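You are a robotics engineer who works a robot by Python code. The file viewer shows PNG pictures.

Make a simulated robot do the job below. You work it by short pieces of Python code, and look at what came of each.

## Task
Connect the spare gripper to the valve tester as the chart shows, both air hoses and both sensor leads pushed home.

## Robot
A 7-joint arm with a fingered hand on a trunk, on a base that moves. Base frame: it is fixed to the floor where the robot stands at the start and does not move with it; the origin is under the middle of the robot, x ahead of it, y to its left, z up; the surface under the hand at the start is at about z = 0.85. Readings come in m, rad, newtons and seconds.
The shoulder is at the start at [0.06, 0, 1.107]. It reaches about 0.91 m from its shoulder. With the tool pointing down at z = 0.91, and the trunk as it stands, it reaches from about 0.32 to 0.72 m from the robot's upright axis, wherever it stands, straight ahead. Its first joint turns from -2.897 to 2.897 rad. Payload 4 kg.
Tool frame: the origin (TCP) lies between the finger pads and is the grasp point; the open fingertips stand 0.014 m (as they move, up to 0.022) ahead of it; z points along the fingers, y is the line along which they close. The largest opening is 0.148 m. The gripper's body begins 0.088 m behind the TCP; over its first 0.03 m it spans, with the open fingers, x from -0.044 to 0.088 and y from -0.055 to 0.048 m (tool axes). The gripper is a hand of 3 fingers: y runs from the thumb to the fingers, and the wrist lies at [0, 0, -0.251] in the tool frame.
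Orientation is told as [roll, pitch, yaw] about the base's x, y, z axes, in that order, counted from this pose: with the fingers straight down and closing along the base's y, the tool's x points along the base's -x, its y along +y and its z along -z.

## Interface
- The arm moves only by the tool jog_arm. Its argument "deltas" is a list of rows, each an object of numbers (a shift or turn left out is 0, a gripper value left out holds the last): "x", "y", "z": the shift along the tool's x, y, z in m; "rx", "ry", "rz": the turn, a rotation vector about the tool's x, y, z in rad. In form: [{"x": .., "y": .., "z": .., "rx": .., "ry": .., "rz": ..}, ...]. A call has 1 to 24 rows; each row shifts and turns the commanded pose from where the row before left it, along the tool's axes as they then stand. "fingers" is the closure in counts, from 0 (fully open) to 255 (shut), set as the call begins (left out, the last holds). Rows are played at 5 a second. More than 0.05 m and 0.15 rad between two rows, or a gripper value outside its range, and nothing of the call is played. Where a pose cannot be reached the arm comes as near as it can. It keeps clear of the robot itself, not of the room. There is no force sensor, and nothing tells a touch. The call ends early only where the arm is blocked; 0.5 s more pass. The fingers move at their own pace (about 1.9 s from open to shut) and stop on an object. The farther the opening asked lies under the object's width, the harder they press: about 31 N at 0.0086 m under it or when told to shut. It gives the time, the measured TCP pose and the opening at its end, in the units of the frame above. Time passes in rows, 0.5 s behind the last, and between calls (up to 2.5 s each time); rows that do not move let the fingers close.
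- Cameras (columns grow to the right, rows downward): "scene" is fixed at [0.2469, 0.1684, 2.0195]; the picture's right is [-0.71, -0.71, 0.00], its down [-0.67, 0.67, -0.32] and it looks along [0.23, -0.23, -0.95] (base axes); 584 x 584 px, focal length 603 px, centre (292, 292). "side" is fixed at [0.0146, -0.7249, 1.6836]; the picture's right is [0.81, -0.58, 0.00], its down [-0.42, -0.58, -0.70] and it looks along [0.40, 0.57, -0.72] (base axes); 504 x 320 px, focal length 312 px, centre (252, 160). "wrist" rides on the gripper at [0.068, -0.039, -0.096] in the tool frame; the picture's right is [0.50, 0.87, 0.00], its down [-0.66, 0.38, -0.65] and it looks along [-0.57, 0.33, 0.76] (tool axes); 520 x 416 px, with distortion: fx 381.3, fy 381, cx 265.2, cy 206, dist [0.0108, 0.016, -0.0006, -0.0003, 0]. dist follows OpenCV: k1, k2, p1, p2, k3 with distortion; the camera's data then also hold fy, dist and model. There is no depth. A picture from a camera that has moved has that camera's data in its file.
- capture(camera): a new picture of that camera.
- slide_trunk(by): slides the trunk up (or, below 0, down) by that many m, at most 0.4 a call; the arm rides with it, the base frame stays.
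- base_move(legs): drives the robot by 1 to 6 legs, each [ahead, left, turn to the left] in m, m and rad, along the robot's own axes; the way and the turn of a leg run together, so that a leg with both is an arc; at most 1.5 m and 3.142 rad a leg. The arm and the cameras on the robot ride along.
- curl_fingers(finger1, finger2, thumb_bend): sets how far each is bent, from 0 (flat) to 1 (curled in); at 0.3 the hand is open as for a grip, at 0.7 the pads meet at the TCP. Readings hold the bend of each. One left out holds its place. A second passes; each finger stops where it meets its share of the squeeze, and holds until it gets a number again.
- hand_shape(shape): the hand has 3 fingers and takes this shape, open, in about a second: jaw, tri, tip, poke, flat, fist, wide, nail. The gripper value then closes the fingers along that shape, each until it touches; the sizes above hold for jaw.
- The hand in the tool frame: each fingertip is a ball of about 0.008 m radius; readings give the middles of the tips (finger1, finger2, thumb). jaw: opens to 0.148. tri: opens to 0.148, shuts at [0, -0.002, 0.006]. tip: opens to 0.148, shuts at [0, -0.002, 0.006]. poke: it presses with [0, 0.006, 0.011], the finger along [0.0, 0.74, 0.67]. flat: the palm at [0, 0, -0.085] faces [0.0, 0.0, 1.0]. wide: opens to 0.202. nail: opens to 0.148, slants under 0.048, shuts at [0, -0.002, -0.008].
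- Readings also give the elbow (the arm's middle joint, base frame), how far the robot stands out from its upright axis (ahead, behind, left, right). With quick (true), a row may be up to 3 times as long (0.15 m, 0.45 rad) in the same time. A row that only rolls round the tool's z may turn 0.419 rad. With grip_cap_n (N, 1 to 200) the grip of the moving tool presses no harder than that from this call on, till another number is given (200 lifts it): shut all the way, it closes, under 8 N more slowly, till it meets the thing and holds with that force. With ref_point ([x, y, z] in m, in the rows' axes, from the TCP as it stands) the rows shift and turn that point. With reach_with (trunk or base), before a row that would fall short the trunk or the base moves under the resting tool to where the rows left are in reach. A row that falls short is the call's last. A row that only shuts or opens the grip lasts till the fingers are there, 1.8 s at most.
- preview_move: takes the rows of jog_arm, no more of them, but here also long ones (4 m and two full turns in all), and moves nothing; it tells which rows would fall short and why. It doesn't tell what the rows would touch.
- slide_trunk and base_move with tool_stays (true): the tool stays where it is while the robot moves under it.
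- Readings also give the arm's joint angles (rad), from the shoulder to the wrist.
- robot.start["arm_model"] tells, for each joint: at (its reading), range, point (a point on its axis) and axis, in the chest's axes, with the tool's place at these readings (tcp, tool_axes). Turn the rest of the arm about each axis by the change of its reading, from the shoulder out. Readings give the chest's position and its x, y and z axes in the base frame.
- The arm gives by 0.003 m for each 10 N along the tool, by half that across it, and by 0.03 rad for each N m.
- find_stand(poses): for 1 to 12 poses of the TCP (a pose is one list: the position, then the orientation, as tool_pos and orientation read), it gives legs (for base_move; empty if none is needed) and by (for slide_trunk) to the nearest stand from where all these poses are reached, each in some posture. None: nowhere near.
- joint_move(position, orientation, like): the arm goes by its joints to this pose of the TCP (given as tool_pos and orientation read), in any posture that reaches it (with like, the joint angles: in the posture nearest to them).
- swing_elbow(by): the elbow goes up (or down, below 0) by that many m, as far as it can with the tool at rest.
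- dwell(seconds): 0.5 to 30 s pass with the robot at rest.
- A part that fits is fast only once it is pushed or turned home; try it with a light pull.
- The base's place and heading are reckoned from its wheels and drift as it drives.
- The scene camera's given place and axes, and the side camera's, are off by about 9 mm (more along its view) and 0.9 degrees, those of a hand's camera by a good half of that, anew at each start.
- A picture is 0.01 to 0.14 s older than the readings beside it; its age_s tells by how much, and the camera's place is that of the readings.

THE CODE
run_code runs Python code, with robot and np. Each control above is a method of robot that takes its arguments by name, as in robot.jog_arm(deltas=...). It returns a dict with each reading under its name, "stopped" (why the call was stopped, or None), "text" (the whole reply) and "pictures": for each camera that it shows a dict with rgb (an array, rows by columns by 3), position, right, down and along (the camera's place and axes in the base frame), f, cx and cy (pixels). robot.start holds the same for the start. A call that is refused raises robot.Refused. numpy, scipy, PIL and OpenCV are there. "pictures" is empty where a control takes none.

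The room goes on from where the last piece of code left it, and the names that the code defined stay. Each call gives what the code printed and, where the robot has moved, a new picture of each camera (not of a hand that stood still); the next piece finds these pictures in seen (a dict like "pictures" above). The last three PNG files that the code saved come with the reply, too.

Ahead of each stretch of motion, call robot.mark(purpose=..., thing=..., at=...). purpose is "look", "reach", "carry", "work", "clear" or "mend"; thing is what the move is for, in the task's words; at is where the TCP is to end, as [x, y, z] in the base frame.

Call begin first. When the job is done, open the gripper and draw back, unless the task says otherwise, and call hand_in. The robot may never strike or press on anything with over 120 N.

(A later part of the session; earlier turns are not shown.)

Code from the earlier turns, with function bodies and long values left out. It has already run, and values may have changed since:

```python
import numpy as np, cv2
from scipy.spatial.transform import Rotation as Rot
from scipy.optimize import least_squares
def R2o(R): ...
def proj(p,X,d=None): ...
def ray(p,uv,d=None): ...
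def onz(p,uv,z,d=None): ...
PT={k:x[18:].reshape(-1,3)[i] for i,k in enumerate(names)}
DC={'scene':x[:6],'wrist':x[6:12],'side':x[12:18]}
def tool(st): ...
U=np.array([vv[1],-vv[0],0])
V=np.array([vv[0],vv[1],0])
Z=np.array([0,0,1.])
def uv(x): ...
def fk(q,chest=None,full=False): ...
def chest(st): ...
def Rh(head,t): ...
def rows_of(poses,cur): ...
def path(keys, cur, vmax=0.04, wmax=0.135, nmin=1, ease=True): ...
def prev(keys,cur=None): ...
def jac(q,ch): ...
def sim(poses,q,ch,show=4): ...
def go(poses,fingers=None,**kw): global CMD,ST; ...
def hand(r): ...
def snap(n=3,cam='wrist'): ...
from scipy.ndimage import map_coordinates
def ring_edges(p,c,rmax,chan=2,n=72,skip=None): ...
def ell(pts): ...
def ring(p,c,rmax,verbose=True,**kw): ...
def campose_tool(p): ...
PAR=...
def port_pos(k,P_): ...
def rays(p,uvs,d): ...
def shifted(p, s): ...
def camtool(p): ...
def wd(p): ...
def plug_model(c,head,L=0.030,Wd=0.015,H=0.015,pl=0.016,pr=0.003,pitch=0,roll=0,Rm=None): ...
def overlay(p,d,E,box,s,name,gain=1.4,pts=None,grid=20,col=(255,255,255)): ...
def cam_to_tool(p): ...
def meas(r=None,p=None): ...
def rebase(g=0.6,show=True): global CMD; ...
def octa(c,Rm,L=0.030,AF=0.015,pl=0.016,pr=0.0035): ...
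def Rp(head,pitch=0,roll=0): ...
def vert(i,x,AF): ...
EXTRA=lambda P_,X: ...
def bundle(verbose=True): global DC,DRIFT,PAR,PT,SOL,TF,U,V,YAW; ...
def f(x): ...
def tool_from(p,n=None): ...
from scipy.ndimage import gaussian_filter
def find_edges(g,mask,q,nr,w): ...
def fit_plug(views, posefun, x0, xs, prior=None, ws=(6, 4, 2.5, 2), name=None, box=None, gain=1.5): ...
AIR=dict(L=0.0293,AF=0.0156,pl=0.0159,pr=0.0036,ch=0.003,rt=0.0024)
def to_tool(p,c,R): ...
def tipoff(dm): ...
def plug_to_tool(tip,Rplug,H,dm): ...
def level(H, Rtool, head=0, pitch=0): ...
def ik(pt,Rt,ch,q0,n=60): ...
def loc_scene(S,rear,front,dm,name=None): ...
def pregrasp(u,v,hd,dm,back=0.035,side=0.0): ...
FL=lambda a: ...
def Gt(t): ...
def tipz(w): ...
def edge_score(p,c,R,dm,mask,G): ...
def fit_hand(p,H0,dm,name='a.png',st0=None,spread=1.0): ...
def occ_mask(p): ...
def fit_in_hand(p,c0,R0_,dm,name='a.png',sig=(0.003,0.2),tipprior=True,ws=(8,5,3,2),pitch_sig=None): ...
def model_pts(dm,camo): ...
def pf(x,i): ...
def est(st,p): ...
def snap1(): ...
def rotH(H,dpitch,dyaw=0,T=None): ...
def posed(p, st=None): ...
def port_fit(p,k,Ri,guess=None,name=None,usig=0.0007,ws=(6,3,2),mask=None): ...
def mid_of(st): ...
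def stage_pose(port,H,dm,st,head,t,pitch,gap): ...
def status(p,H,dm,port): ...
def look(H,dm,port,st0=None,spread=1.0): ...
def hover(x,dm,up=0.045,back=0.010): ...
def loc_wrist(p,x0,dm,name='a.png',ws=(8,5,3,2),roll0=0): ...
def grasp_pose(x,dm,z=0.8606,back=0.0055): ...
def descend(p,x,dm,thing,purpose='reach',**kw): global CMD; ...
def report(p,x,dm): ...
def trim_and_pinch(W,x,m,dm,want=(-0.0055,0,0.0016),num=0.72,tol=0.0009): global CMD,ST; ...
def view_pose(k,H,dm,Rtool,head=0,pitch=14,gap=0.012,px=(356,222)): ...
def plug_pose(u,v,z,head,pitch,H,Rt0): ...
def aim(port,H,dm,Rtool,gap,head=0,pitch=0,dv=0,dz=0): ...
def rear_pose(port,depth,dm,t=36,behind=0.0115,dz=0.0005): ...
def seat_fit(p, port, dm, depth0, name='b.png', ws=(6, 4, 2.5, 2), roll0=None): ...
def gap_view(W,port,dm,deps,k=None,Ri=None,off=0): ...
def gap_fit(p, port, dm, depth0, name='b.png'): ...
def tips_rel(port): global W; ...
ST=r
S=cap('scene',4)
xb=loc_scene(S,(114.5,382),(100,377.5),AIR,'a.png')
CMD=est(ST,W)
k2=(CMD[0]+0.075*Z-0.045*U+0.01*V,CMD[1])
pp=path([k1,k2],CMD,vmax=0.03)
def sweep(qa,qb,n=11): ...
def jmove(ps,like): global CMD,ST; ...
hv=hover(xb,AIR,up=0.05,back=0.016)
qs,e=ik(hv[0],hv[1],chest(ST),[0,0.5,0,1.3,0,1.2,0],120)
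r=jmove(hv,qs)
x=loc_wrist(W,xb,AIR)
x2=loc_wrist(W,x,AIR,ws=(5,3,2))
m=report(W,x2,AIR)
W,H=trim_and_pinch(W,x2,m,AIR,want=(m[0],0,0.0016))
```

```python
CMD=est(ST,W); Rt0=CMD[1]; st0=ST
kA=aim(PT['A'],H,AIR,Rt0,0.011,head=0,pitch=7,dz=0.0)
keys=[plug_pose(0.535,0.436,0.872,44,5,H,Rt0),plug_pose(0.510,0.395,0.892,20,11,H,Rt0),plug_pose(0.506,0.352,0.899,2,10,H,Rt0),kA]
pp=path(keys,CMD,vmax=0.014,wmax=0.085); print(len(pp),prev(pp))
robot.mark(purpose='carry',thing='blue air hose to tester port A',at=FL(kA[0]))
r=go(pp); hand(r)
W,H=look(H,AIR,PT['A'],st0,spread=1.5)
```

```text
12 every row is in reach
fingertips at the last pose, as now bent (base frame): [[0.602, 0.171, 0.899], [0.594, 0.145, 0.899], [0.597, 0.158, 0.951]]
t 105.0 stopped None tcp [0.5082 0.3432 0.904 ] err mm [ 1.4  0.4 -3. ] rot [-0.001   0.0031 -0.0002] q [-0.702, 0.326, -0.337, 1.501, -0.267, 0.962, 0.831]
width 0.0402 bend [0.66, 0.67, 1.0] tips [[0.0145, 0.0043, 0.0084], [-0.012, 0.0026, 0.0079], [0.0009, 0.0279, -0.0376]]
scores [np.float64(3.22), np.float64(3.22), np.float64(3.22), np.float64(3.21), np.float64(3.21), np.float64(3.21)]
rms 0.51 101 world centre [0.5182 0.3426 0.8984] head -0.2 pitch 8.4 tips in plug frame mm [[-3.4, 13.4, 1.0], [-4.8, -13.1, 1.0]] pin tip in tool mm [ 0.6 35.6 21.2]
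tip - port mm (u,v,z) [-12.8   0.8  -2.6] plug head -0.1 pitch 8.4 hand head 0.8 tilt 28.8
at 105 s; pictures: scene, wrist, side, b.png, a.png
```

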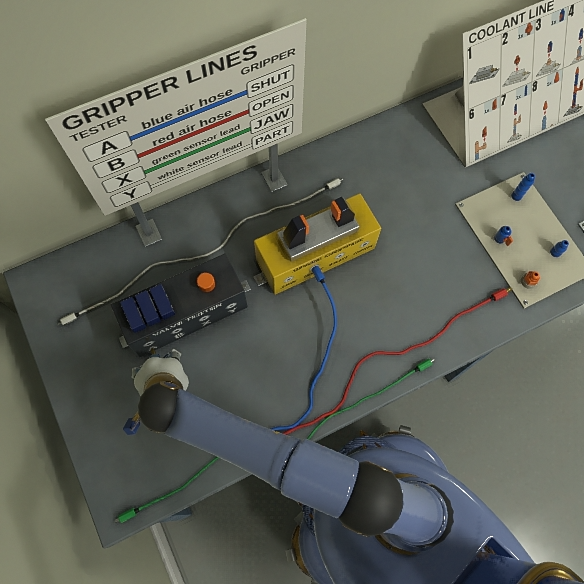

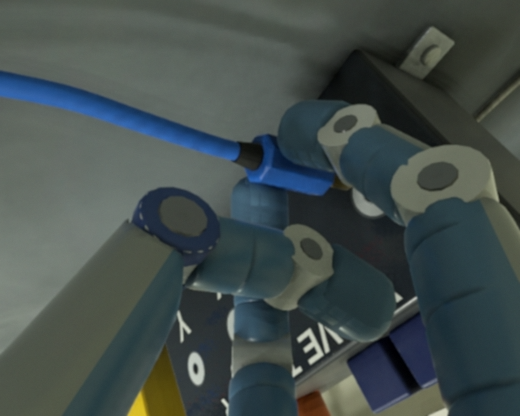

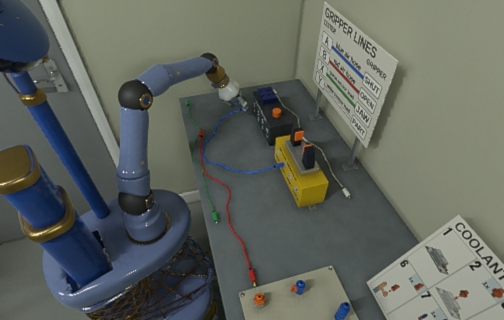

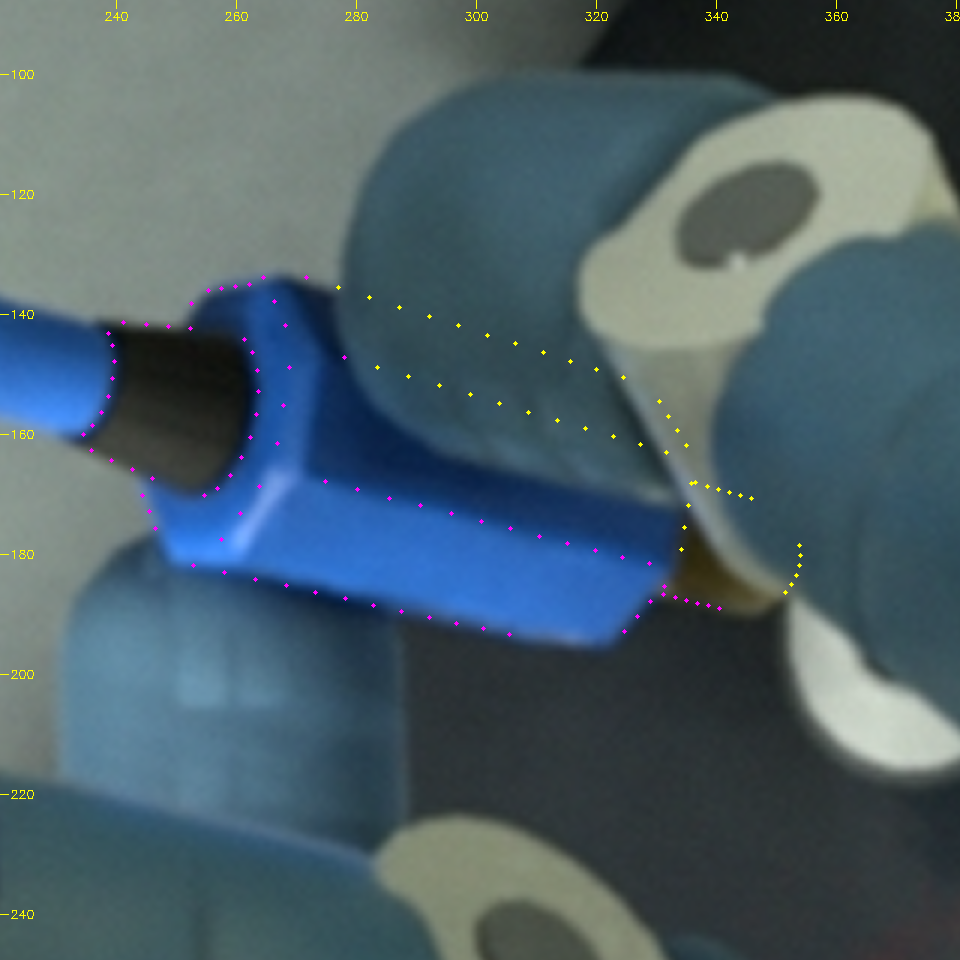

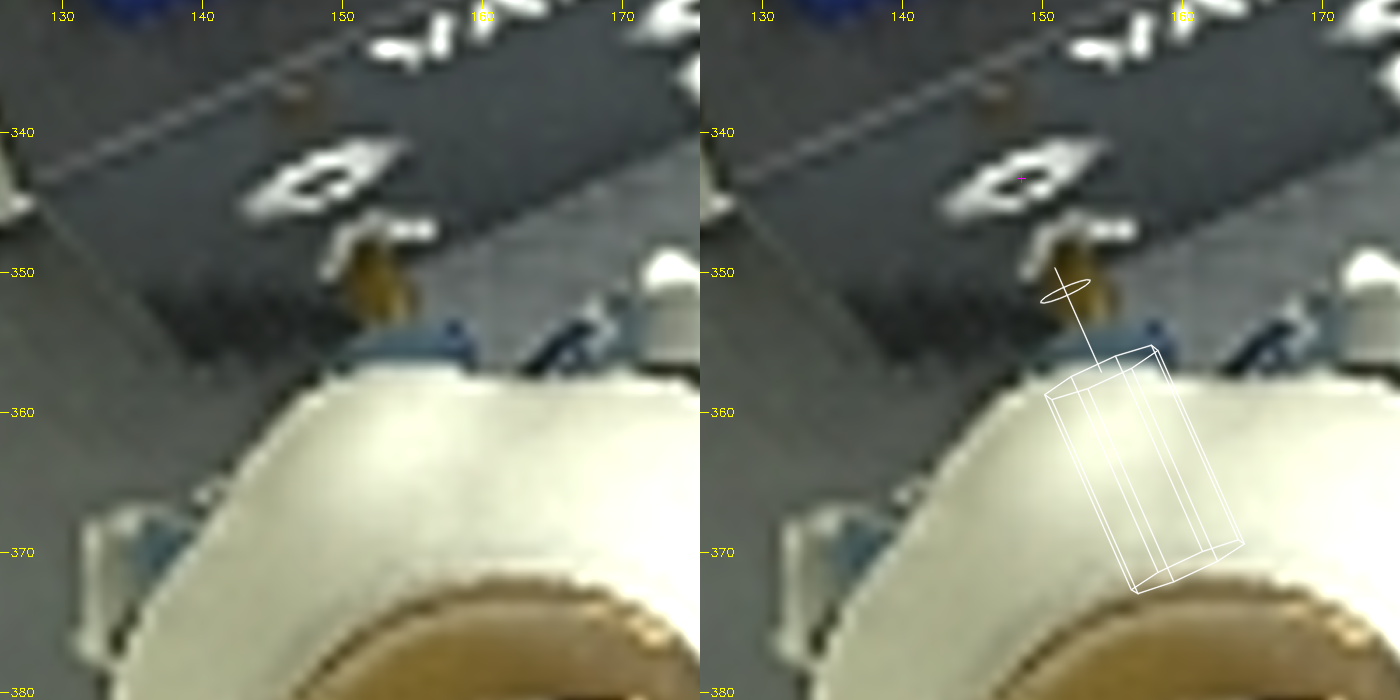

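```python
W=snap1()
pA=port_fit(W,'A',0.0041,name='a.png'); pY=port_fit(W,'Y',0.0029,name='b.png')
status(W,H,AIR,pA)
a,Ra=tool_from(W); b,Rb=tool(ST); c,Rc=fk(ST['joint angles'],chest(ST)); print(uv(a),uv(b),uv(c))
```

```text
port A [0.5615 0.3373 0.9022] shift mm [-0.  -5.6 -3.1] rms 0.48 14
port Y [0.5612 0.17   0.906 ] shift mm [-0.3  0.9  0.7] rms 0.38 96
tip - port mm (u,v,z) [-12.8   6.4   0.5] plug head -0.1 pitch 8.4 hand head 0.8 tilt 28.8
[0.507  0.3415 0.9043] [0.5082 0.3432 0.904 ] [0.5066 0.3431 0.904 ]
at 105 s; pictures: a.png, b.png
```

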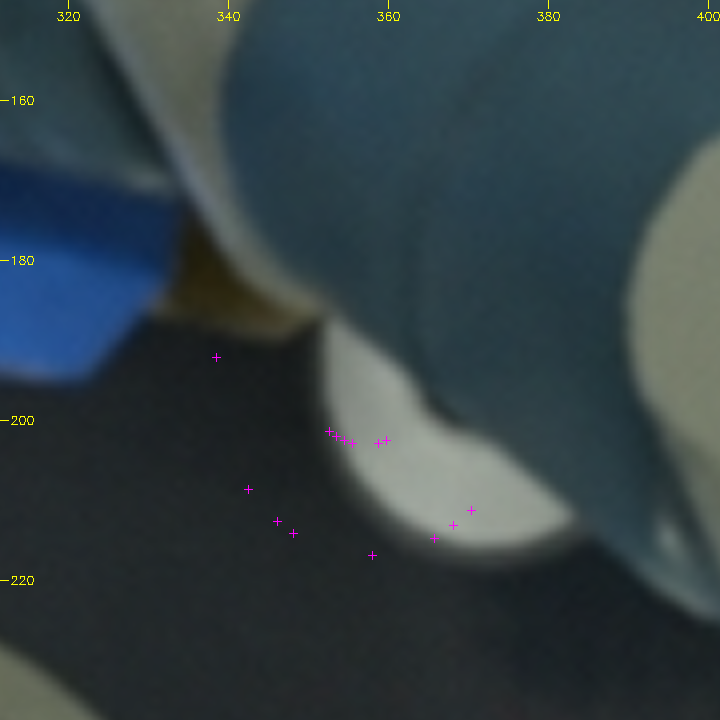

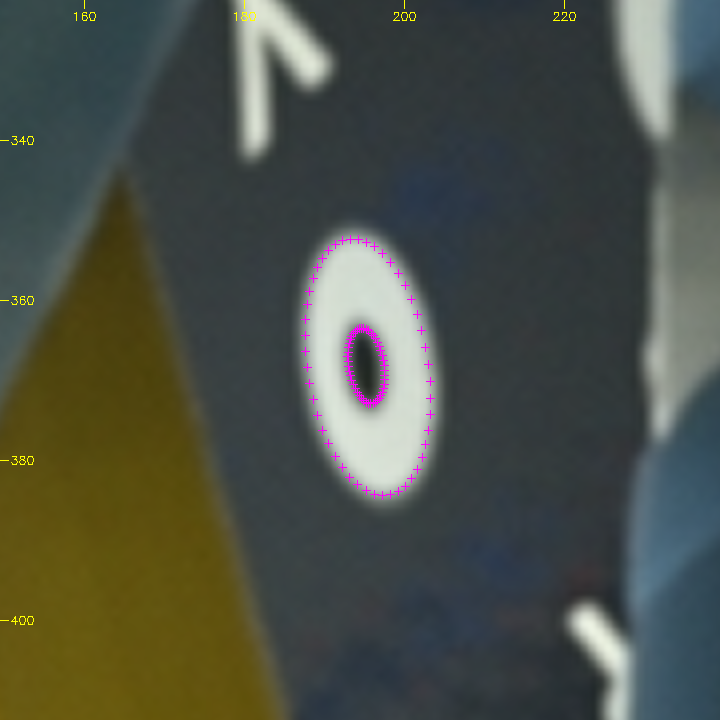

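```python
def arc_fit(p,c0,name='a.png',rng=0.003,Ri=0.0041,excl=None,bright=95):
    # ring's outer edge where the panel shows beside it
    q=posed(p); d=DC['wrist']; an=np.linspace(0,2*np.pi,120,endpoint=False); circ=np.outer(np.cos(an),V)+np.outer(np.sin(an),Z); I=p['rgbf']; x=np.zeros(2); mask=occ_mask(p)
    for rg in (rng,0.0015,0.001):
        c=c0+x[0]*V+x[1]*Z; rs=np.arange(0.0099-rg,0.0099+rg,0.00005); E=[]
        for e in circ:
            w=proj(q,c+np.outer(rs,e),d); pr=map_coordinates(I[:,:,2],[w[:,1],w[:,0]],order=3,mode='nearest'); gd=np.gradient(gaussian_filter(pr,3)); i=np.argmin(gd)
            if i<3 or i>len(rs)-4: continue
            wi,wo=proj(q,np.array([c+(rs[i]-0.0016)*e,c+(rs[i]+0.0016)*e]),d); col=lambda w_:np.array([map_coordinates(I[:,:,k],[[w_[1]],[w_[0]]],order=1,mode='nearest')[0] for k in range(3)])
            ci,co=col(wi),col(wo)
            if ci[2]-co[2]<35 or abs(ci[0]-ci[2])>0.16*ci[1] or (co[2]-co[0])>0.28*co[2]+2: continue
            if excl is not None and excl(w[i]): continue
            E.append(w[i])
        E=np.array(E); 
        hit=[]
        for w in E:
            o,dr=ray(q,w,d); hit.append(o+dr*((c0-o)@U)/(dr@U))
        hit=(np.array(hit)-c0)@np.array([V,Z]).T
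        s=least_squares(lambda x:(np.linalg.norm(hit-x,axis=1)-0.0099)/0.0002,x,x_scale=1e-3,loss='cauchy'); x=s.x
    c=c0+x[0]*V+x[1]*Z; sd=np.sqrt(np.diag(np.linalg.pinv(s.jac.T@s.jac))); print('ring',uv(c),'shift mm',np.round(x*1e3,1),'sd',np.round(sd*1e3,2),'n',len(E),'med %.2f'%np.median(abs(s.fun)))
    if name:
        m=proj(q,c,d); bx=(int(m[0])-45,int(m[1])-45,int(m[0])+45,int(m[1])+45); cs=[c+circ*r_ for r_ in (0.0099,Ri)]
        overlay(q,d,[(a,b) for C in cs for a,b in zip(C[::2],np.roll(C,-1,0)[::2])],bx,9,name,1.3,pts=E,col=(0,255,0))
    return c
pA=arc_fit(W,PT['A']); status(W,H,AIR,pA)
```

```text
ring [0.5615 0.3431 0.9064] shift mm [0.3 1.2] sd [0.04 0.06] n 43 med 0.19
tip - port mm (u,v,z) [-12.8   0.5  -3.7] plug head -0.1 pitch 8.4 hand head 0.8 tilt 28.8
at 105 s; pictures: a.png
```

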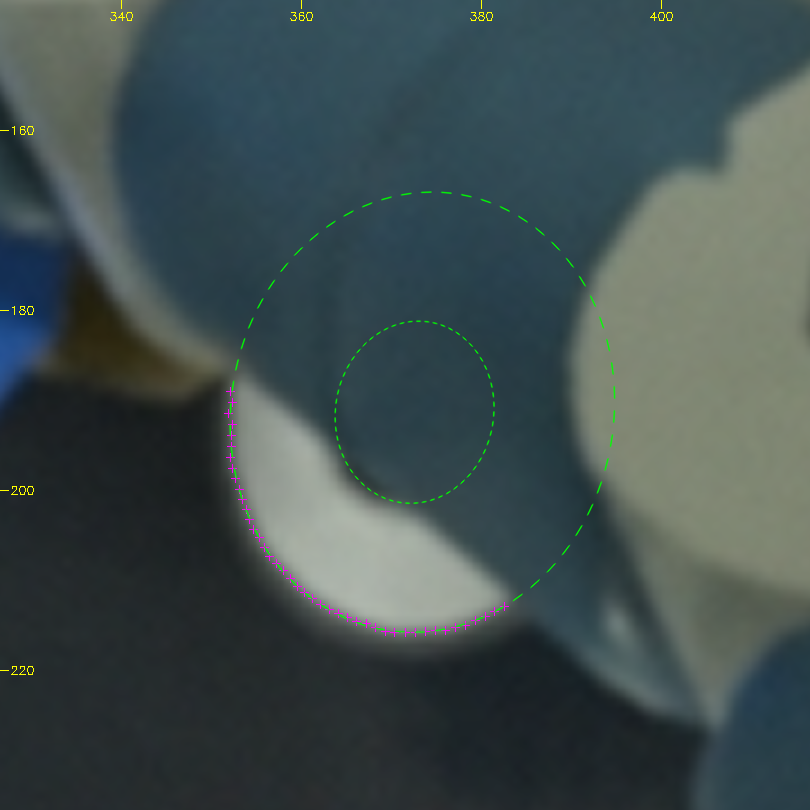

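```python
CMD=est(ST,W); st0=ST
k=aim(pA,H,AIR,CMD[1],0.003,head=0,pitch=2.5)
robot.mark(purpose='carry',thing='blue air hose to tester port A',at=FL(k[0]))
r=go(path([k],CMD,vmax=0.004,wmax=0.04)); hand(r)
W,H=look(H,AIR,pA,st0)
pA2=arc_fit(W,pA,name='c.png'); status(W,H,AIR,pA2)
```

```text
t 106.2 stopped None tcp [0.5168 0.3425 0.9119] err mm [-0.7  0.5 -0.2] rot [-0.0068  0.0045 -0.0026] q [-0.611, 0.4, -0.305, 1.332, -0.14, 1.117, 0.703]
width 0.0396 bend [0.66, 0.67, 1.0] tips [[0.0145, 0.0043, 0.0084], [-0.012, 0.0026, 0.0079], [0.0009, 0.0279, -0.0376]]
scores [np.float64(3.22), np.float64(3.22), np.float64(3.22), np.float64(3.21), np.float64(3.21), np.float64(3.21)]
rms 0.56 101 world centre [0.5267 0.3432 0.9051] head 0.7 pitch 2.6 tips in plug frame mm [[-3.1, 13.4, 0.9], [-4.9, -13.1, 1.1]] pin tip in tool mm [ 1.1 35.6 20.9]
tip - port mm (u,v,z) [-4.4  1.3 -0.2] plug head 0.8 pitch 2.6 hand head 0.9 tilt 22.6
ring [0.5615 0.3427 0.9057] shift mm [-0.4 -0.7] sd [0.08 0.07] n 31 med 0.21
tip - port mm (u,v,z) [-4.4  1.6  0.5] plug head 0.8 pitch 2.6 hand head 0.9 tilt 22.6
at 106 s; pictures: scene, wrist, side, b.png, a.png, c.png
```

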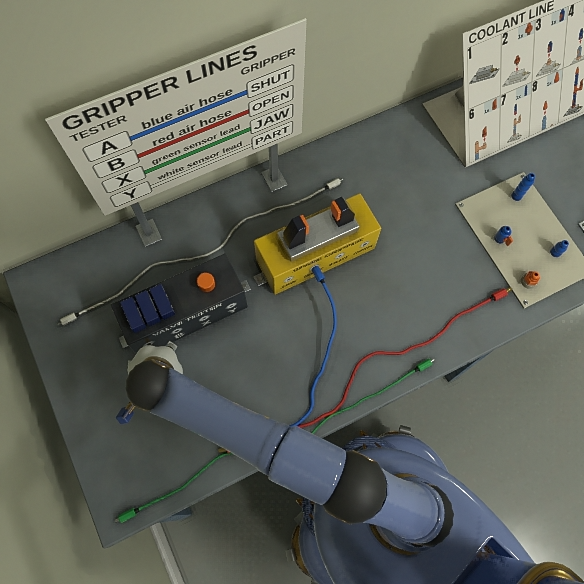

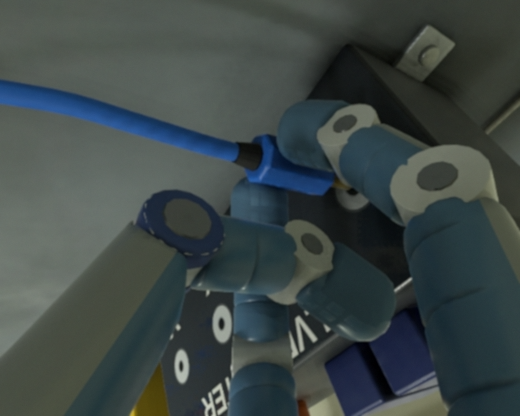

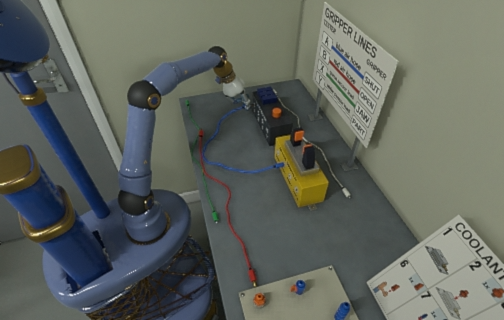

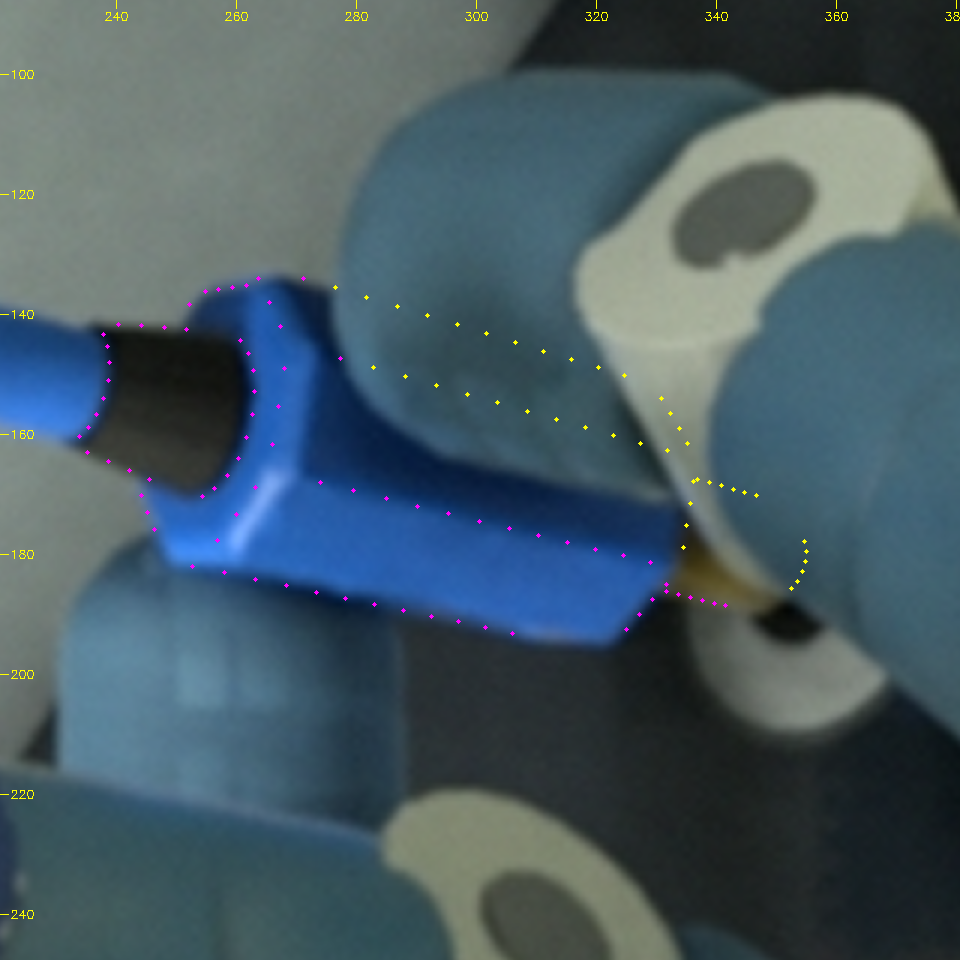

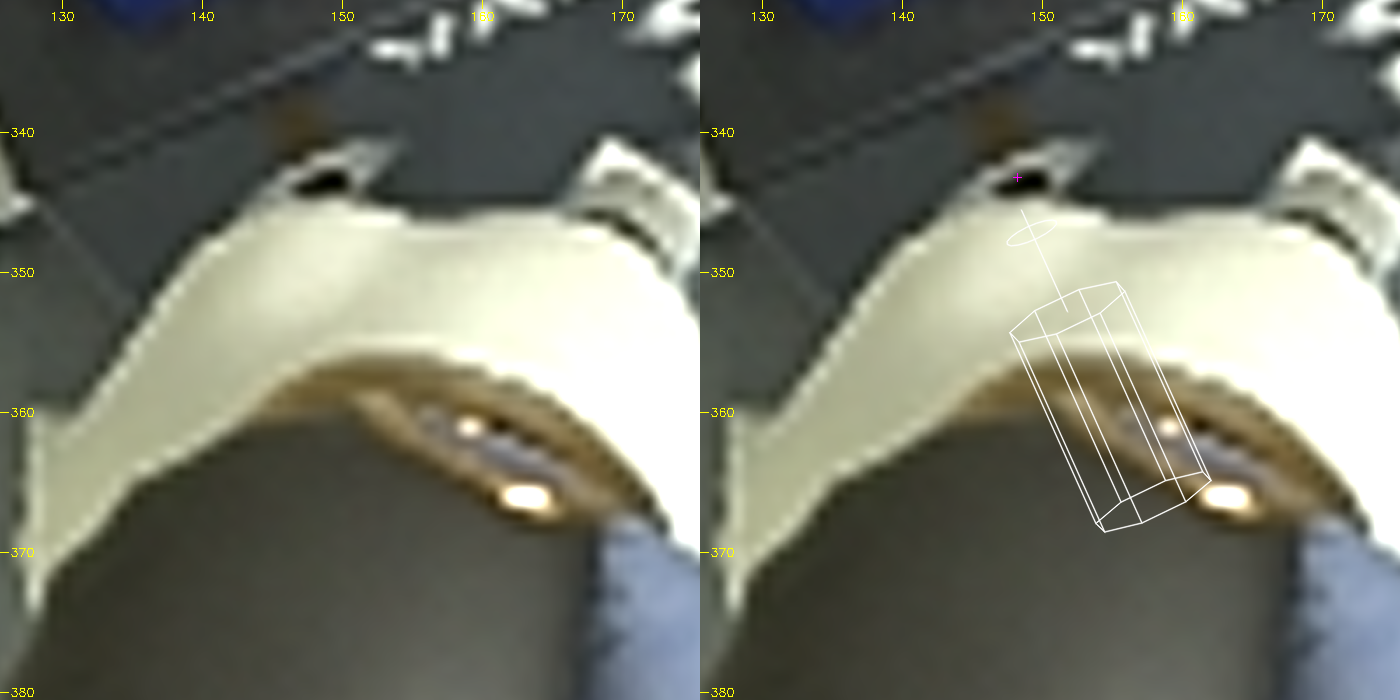

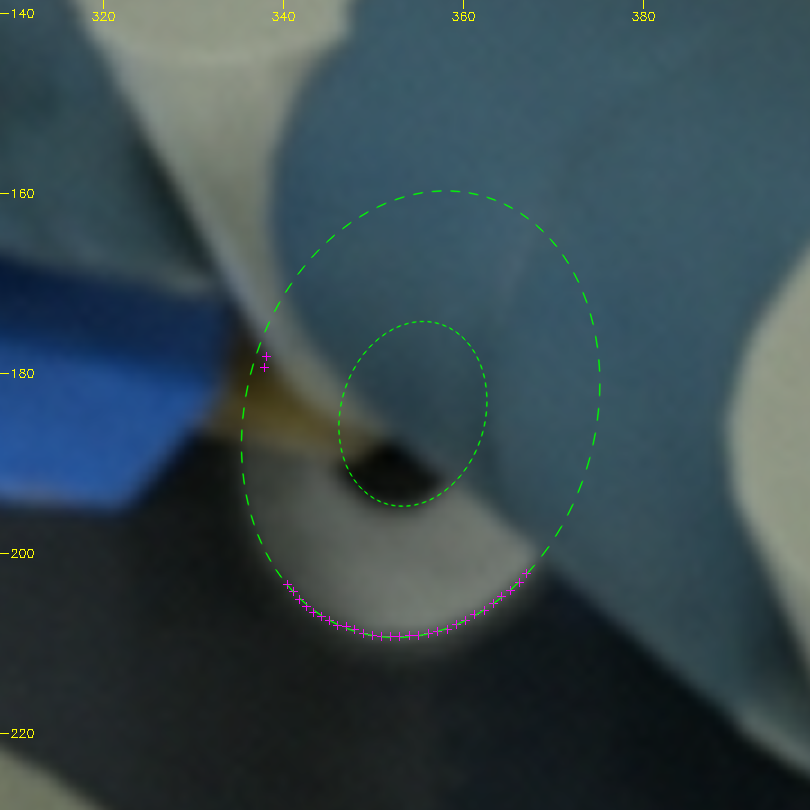

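```python
CMD=est(ST,W); st0=ST; Rt0=CMD[1]
ks=[aim(pA2,H,AIR,Rt0,g_,head=0.5,pitch=p_,dv=0.0003,dz=0.0003) for g_,p_ in [(0.0028,2.5),(0.001,2.2),(-0.001,2),(-0.003,1.6),(-0.005,1.2),(-0.007,1),(-0.009,1),(-0.0105,1)]]
robot.mark(purpose='work',thing='blue air hose into tester port A',at=FL(ks[-1][0]))
r=go(ks); hand(r)
W,H2=look(H,AIR,pA2,st0)
```

```text
t 108.1 stopped None tcp [0.5296 0.3419 0.9136] err mm [-1.7  0.3  0.8] rot [0.0048 0.0022 0.0066] q [-0.56, 0.445, -0.293, 1.248, -0.094, 1.169, 0.651]
width 0.041 bend [0.67, 0.68, 1.0] tips [[0.0141, -0.0018, 0.0075], [-0.0131, -0.0012, 0.0071], [0.0009, 0.0279, -0.0376]]
scores [np.float64(3.17), np.float64(3.17), np.float64(3.16), np.float64(3.16), np.float64(3.16), np.float64(3.15)]
rms 0.61 95 world centre [0.535  0.3417 0.9057] head 3.7 pitch 3.5 tips in plug frame mm [[-4.0, 13.7, 0.5], [-4.9, -13.5, 1.8]] pin tip in tool mm [ 2.2 31.5 18.8]
tip - port mm (u,v,z) [4.1 1.  1.7] plug head 3.7 pitch 3.6 hand head 0.9 tilt 20.9
at 108 s; pictures: scene, wrist, side, b.png, a.png
```

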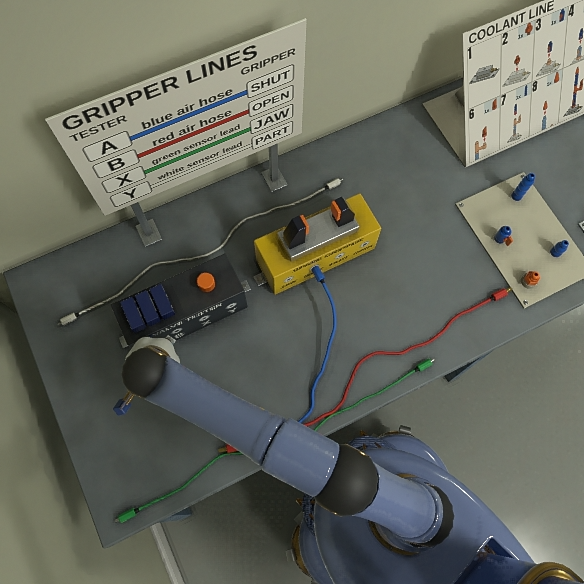

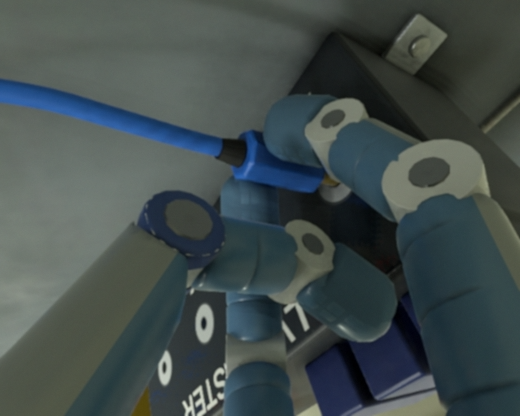

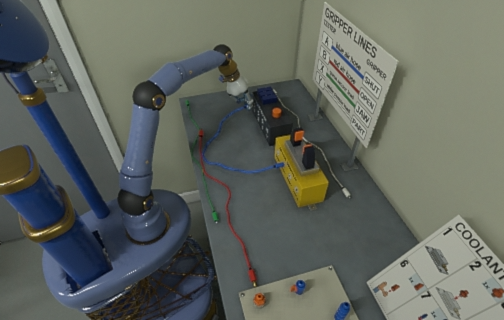

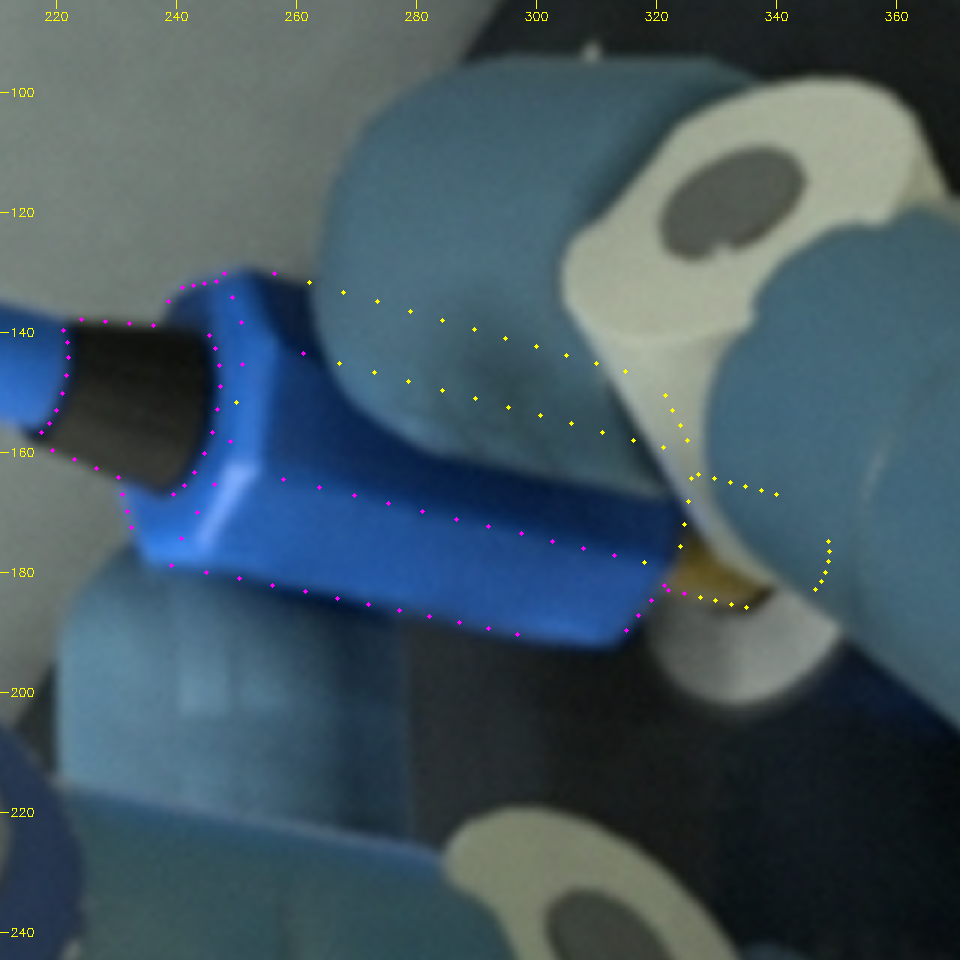

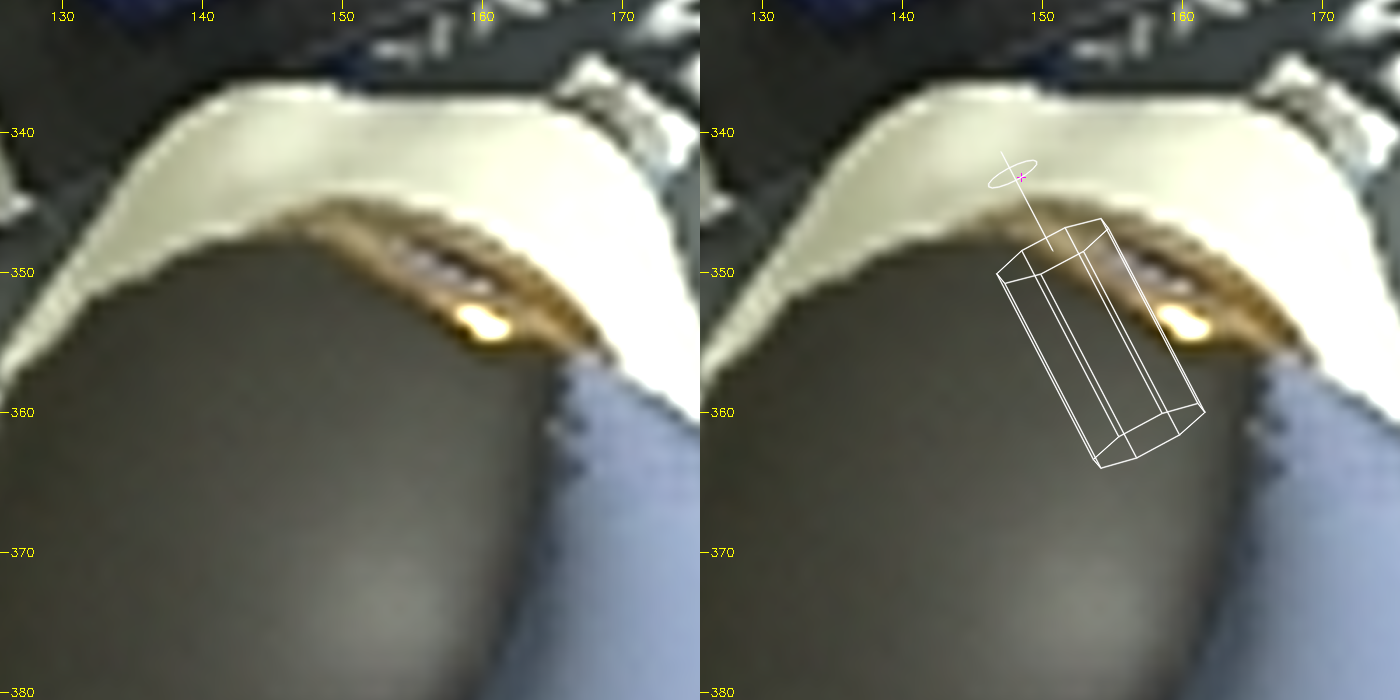

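```python
st0=ST; c0=CMD
ks=[(c0[0]+a*U+b*V+c*Z,c0[1]) for a,b,c in [(0.0015,0.0008,0.0004),(0.0035,0.0012,0.0007),(0.0055,0.0013,0.0009)]]
r=go(ks); hand(r)
W,H2=look(H2,AIR,pA2,st0); xs=seat_fit(W,pA2,AIR,0.009,name='c.png')
```

```text
t 109.2 stopped None tcp [0.5347 0.3442 0.9152] err mm [-2.1  1.2  1.5] rot [0.0068 0.0022 0.0066] q [-0.552, 0.464, -0.291, 1.215, -0.087, 1.183, 0.644]
width 0.041 bend [0.67, 0.68, 1.0] tips [[0.0141, -0.0018, 0.0075], [-0.0131, -0.0012, 0.0071], [0.0009, 0.0279, -0.0376]]
scores [np.float64(3.16), np.float64(3.15), np.float64(3.15), np.float64(3.15), np.float64(3.14), np.float64(3.09)]
rms 0.58 97 world centre [0.539  0.3429 0.9073] head 0.3 pitch 1.3 tips in plug frame mm [[-4.2, 13.7, 0.5], [-3.5, -13.5, 1.7]] pin tip in tool mm [ 0.  30.5 19.8]
tip - port mm (u,v,z) [8.3 1.  1.8] plug head 0.3 pitch 1.3 hand head 0.9 tilt 20.9
depth mm 9.8 of 15.9 dv,dz [0.1 0.5] head,pitch,roll [1.4 3.2 0.3] rms 0.73 109 score 3.16
at 109 s; pictures: scene, wrist, side, b.png, a.png, c.png
```

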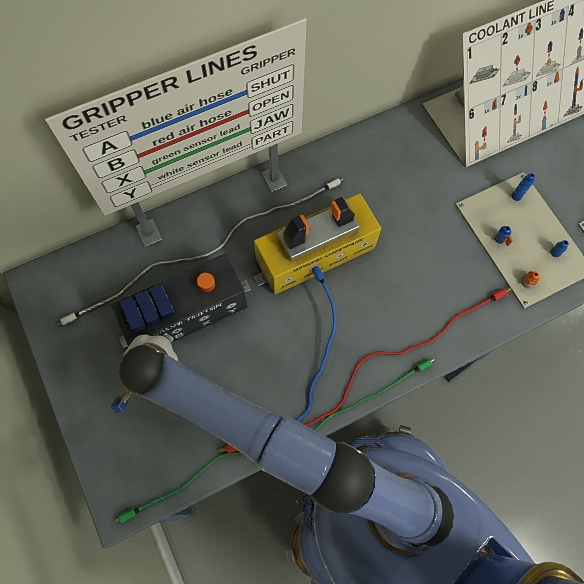

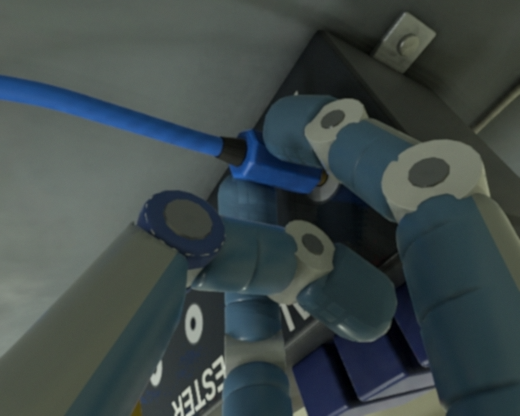

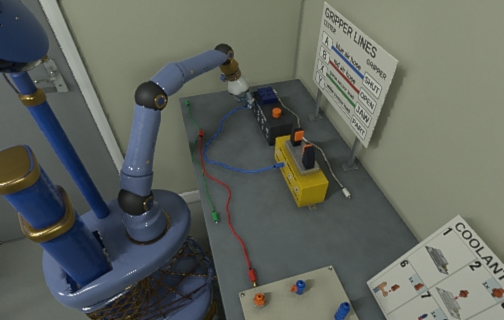

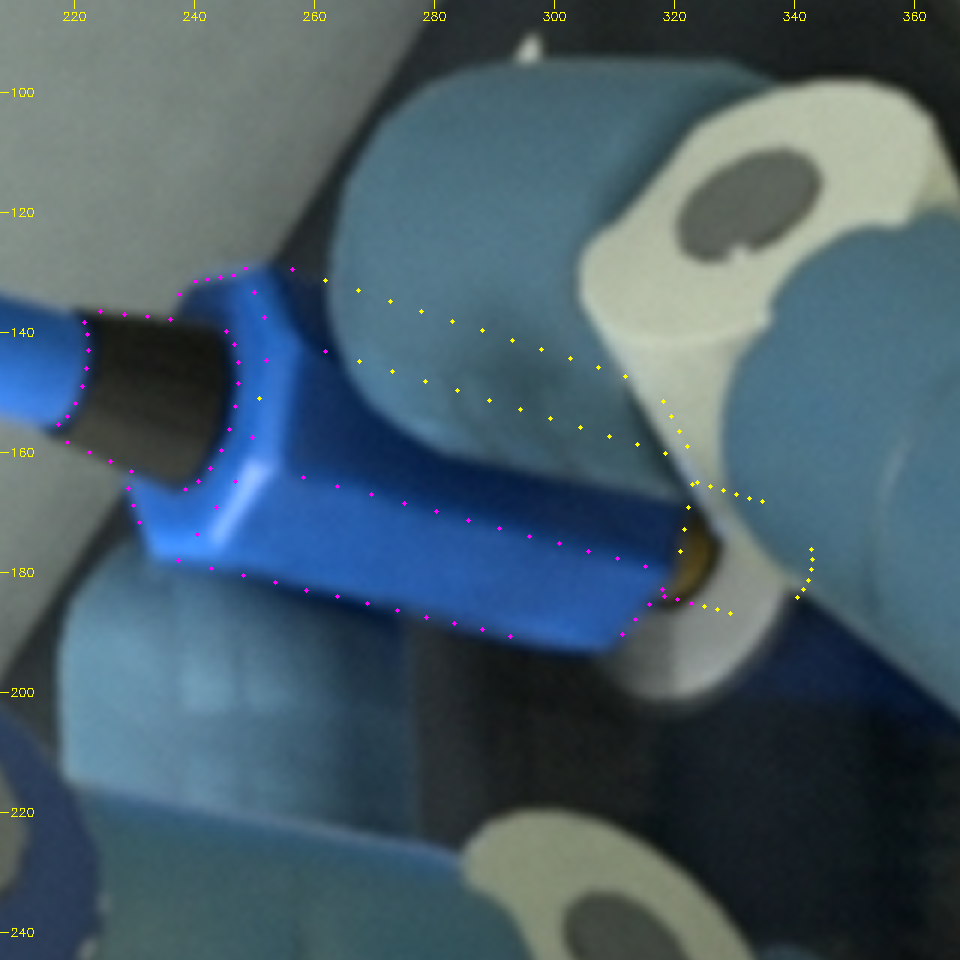

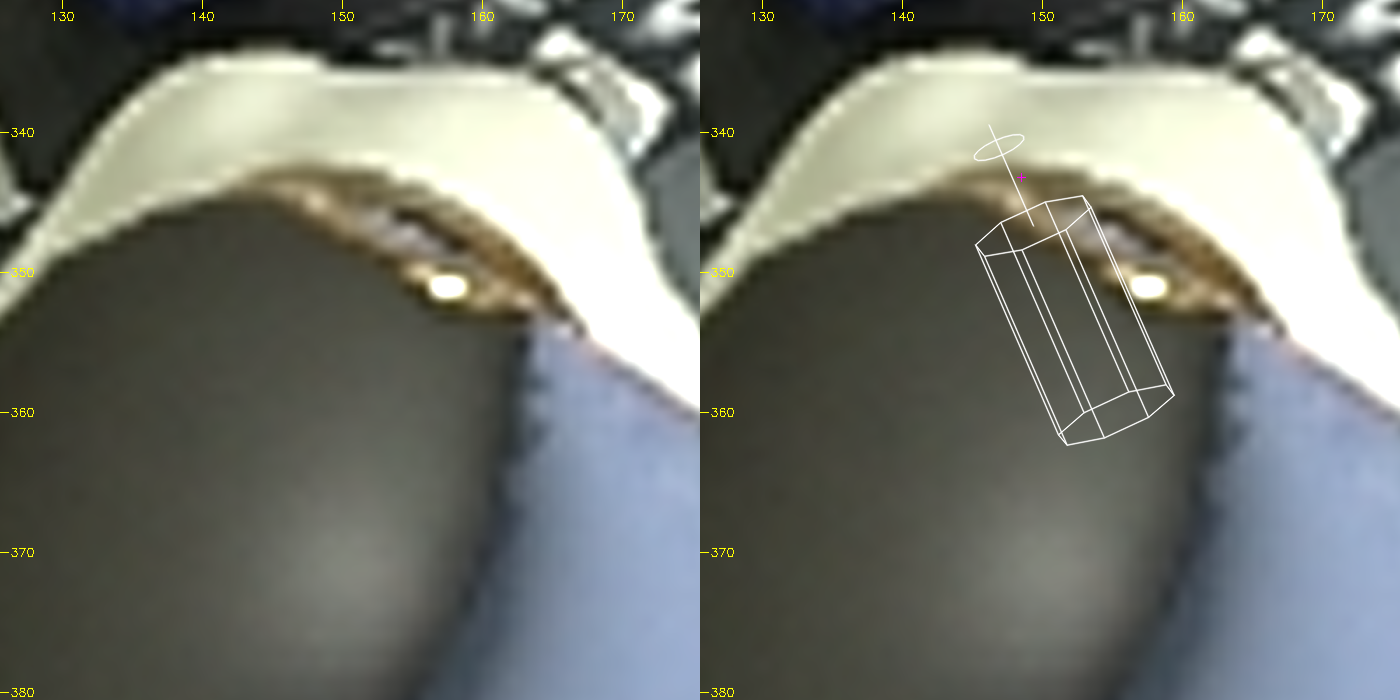

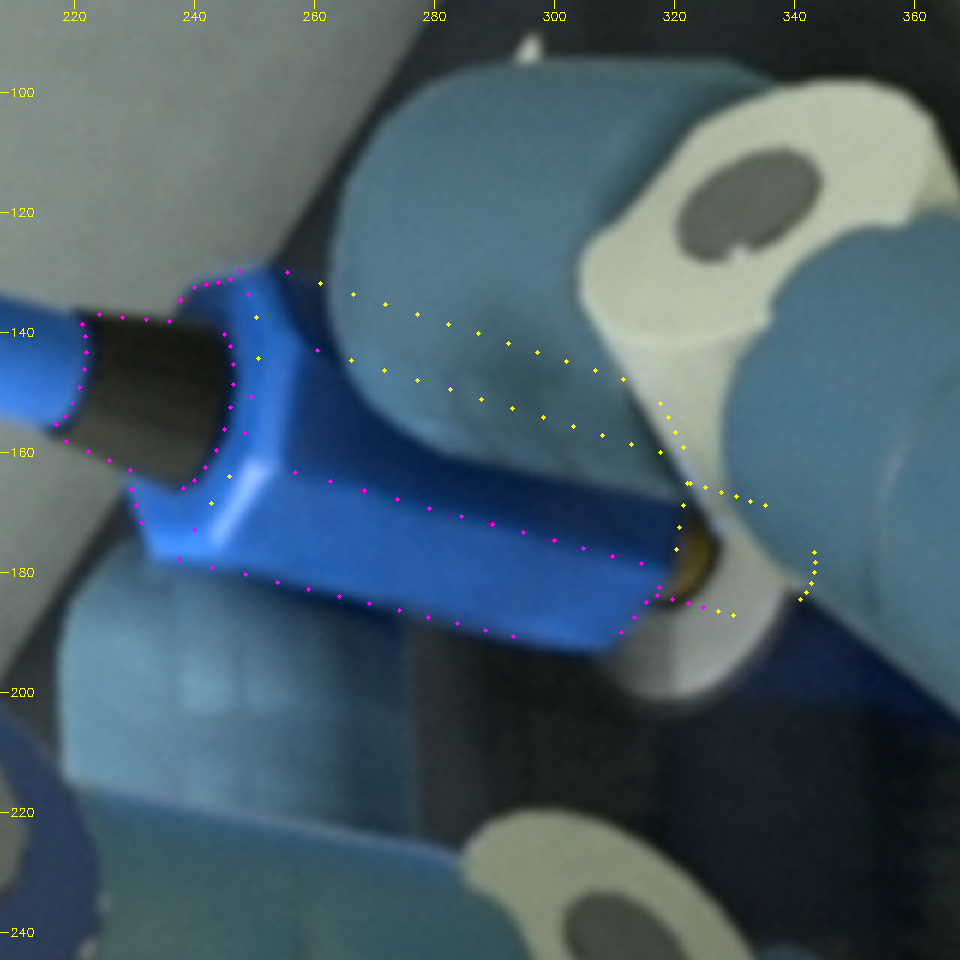

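```python
def regrip(port,depth,dm,thing,**kw):
    global ST,CMD,W
    k=rear_pose(port,depth,dm,**kw); robot.mark(purpose='work',thing=thing,at=FL(k[0]))
    ST=robot.curl_fingers(finger1=0.615,finger2=0.615); hand(ST)
    W=snap1(); CMD=est(ST,W); xs=seat_fit(W,port,dm,depth,name='c.png')
    if abs(xs[0]-depth)>0.003: print('depth changed'); return None
    k=rear_pose(port,xs[0],dm,**kw)
    go(path([k],CMD,vmax=0.010,wmax=0.07))
    ST=robot.curl_fingers(finger1=0.71,finger2=0.71); hand(ST)
    m=tips_rel(port); xs=seat_fit(W,port,dm,xs[0],name='b.png'); return m,xs
out=regrip(pA2,xs[0],AIR,'blue air hose: press home in A')
```

```text
width 0.0379 bend [0.61, 0.61, 1.0] tips [[0.0219, 0.0122, 0.0057], [-0.0206, 0.0123, 0.005], [0.0, 0.0274, -0.0387]]
depth mm 7.7 of 15.9 dv,dz [-0.4  1.1] head,pitch,roll [-1.1 -0.5  1.8] rms 0.75 151 score 3.00
t 112.0 stopped None tcp [0.5056 0.3436 0.9083] err mm [ 1.2  0.9 -0.7] rot [-0.001  -0.0057 -0.0023] q [-0.812, 0.278, -0.389, 1.613, -0.445, 0.855, 1.014]
width 0.0368 bend [0.68, 0.68, 1.0] tips [[0.0094, 0.0045, 0.0061], [-0.01, 0.0044, 0.0069], [0.0001, 0.0289, -0.0392]]
tips - port [[-48.4, 9.8, 0.6], [-48.1, -9.6, -0.1]] tip y 4.5
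depth mm 9.0 of 15.9 dv,dz [-0.  0.] head,pitch,roll [ 0.1 -0.1 18.5] rms 0.16 41 score 1.72
at 113 s; pictures: scene, wrist, side, c.png, b.png
```

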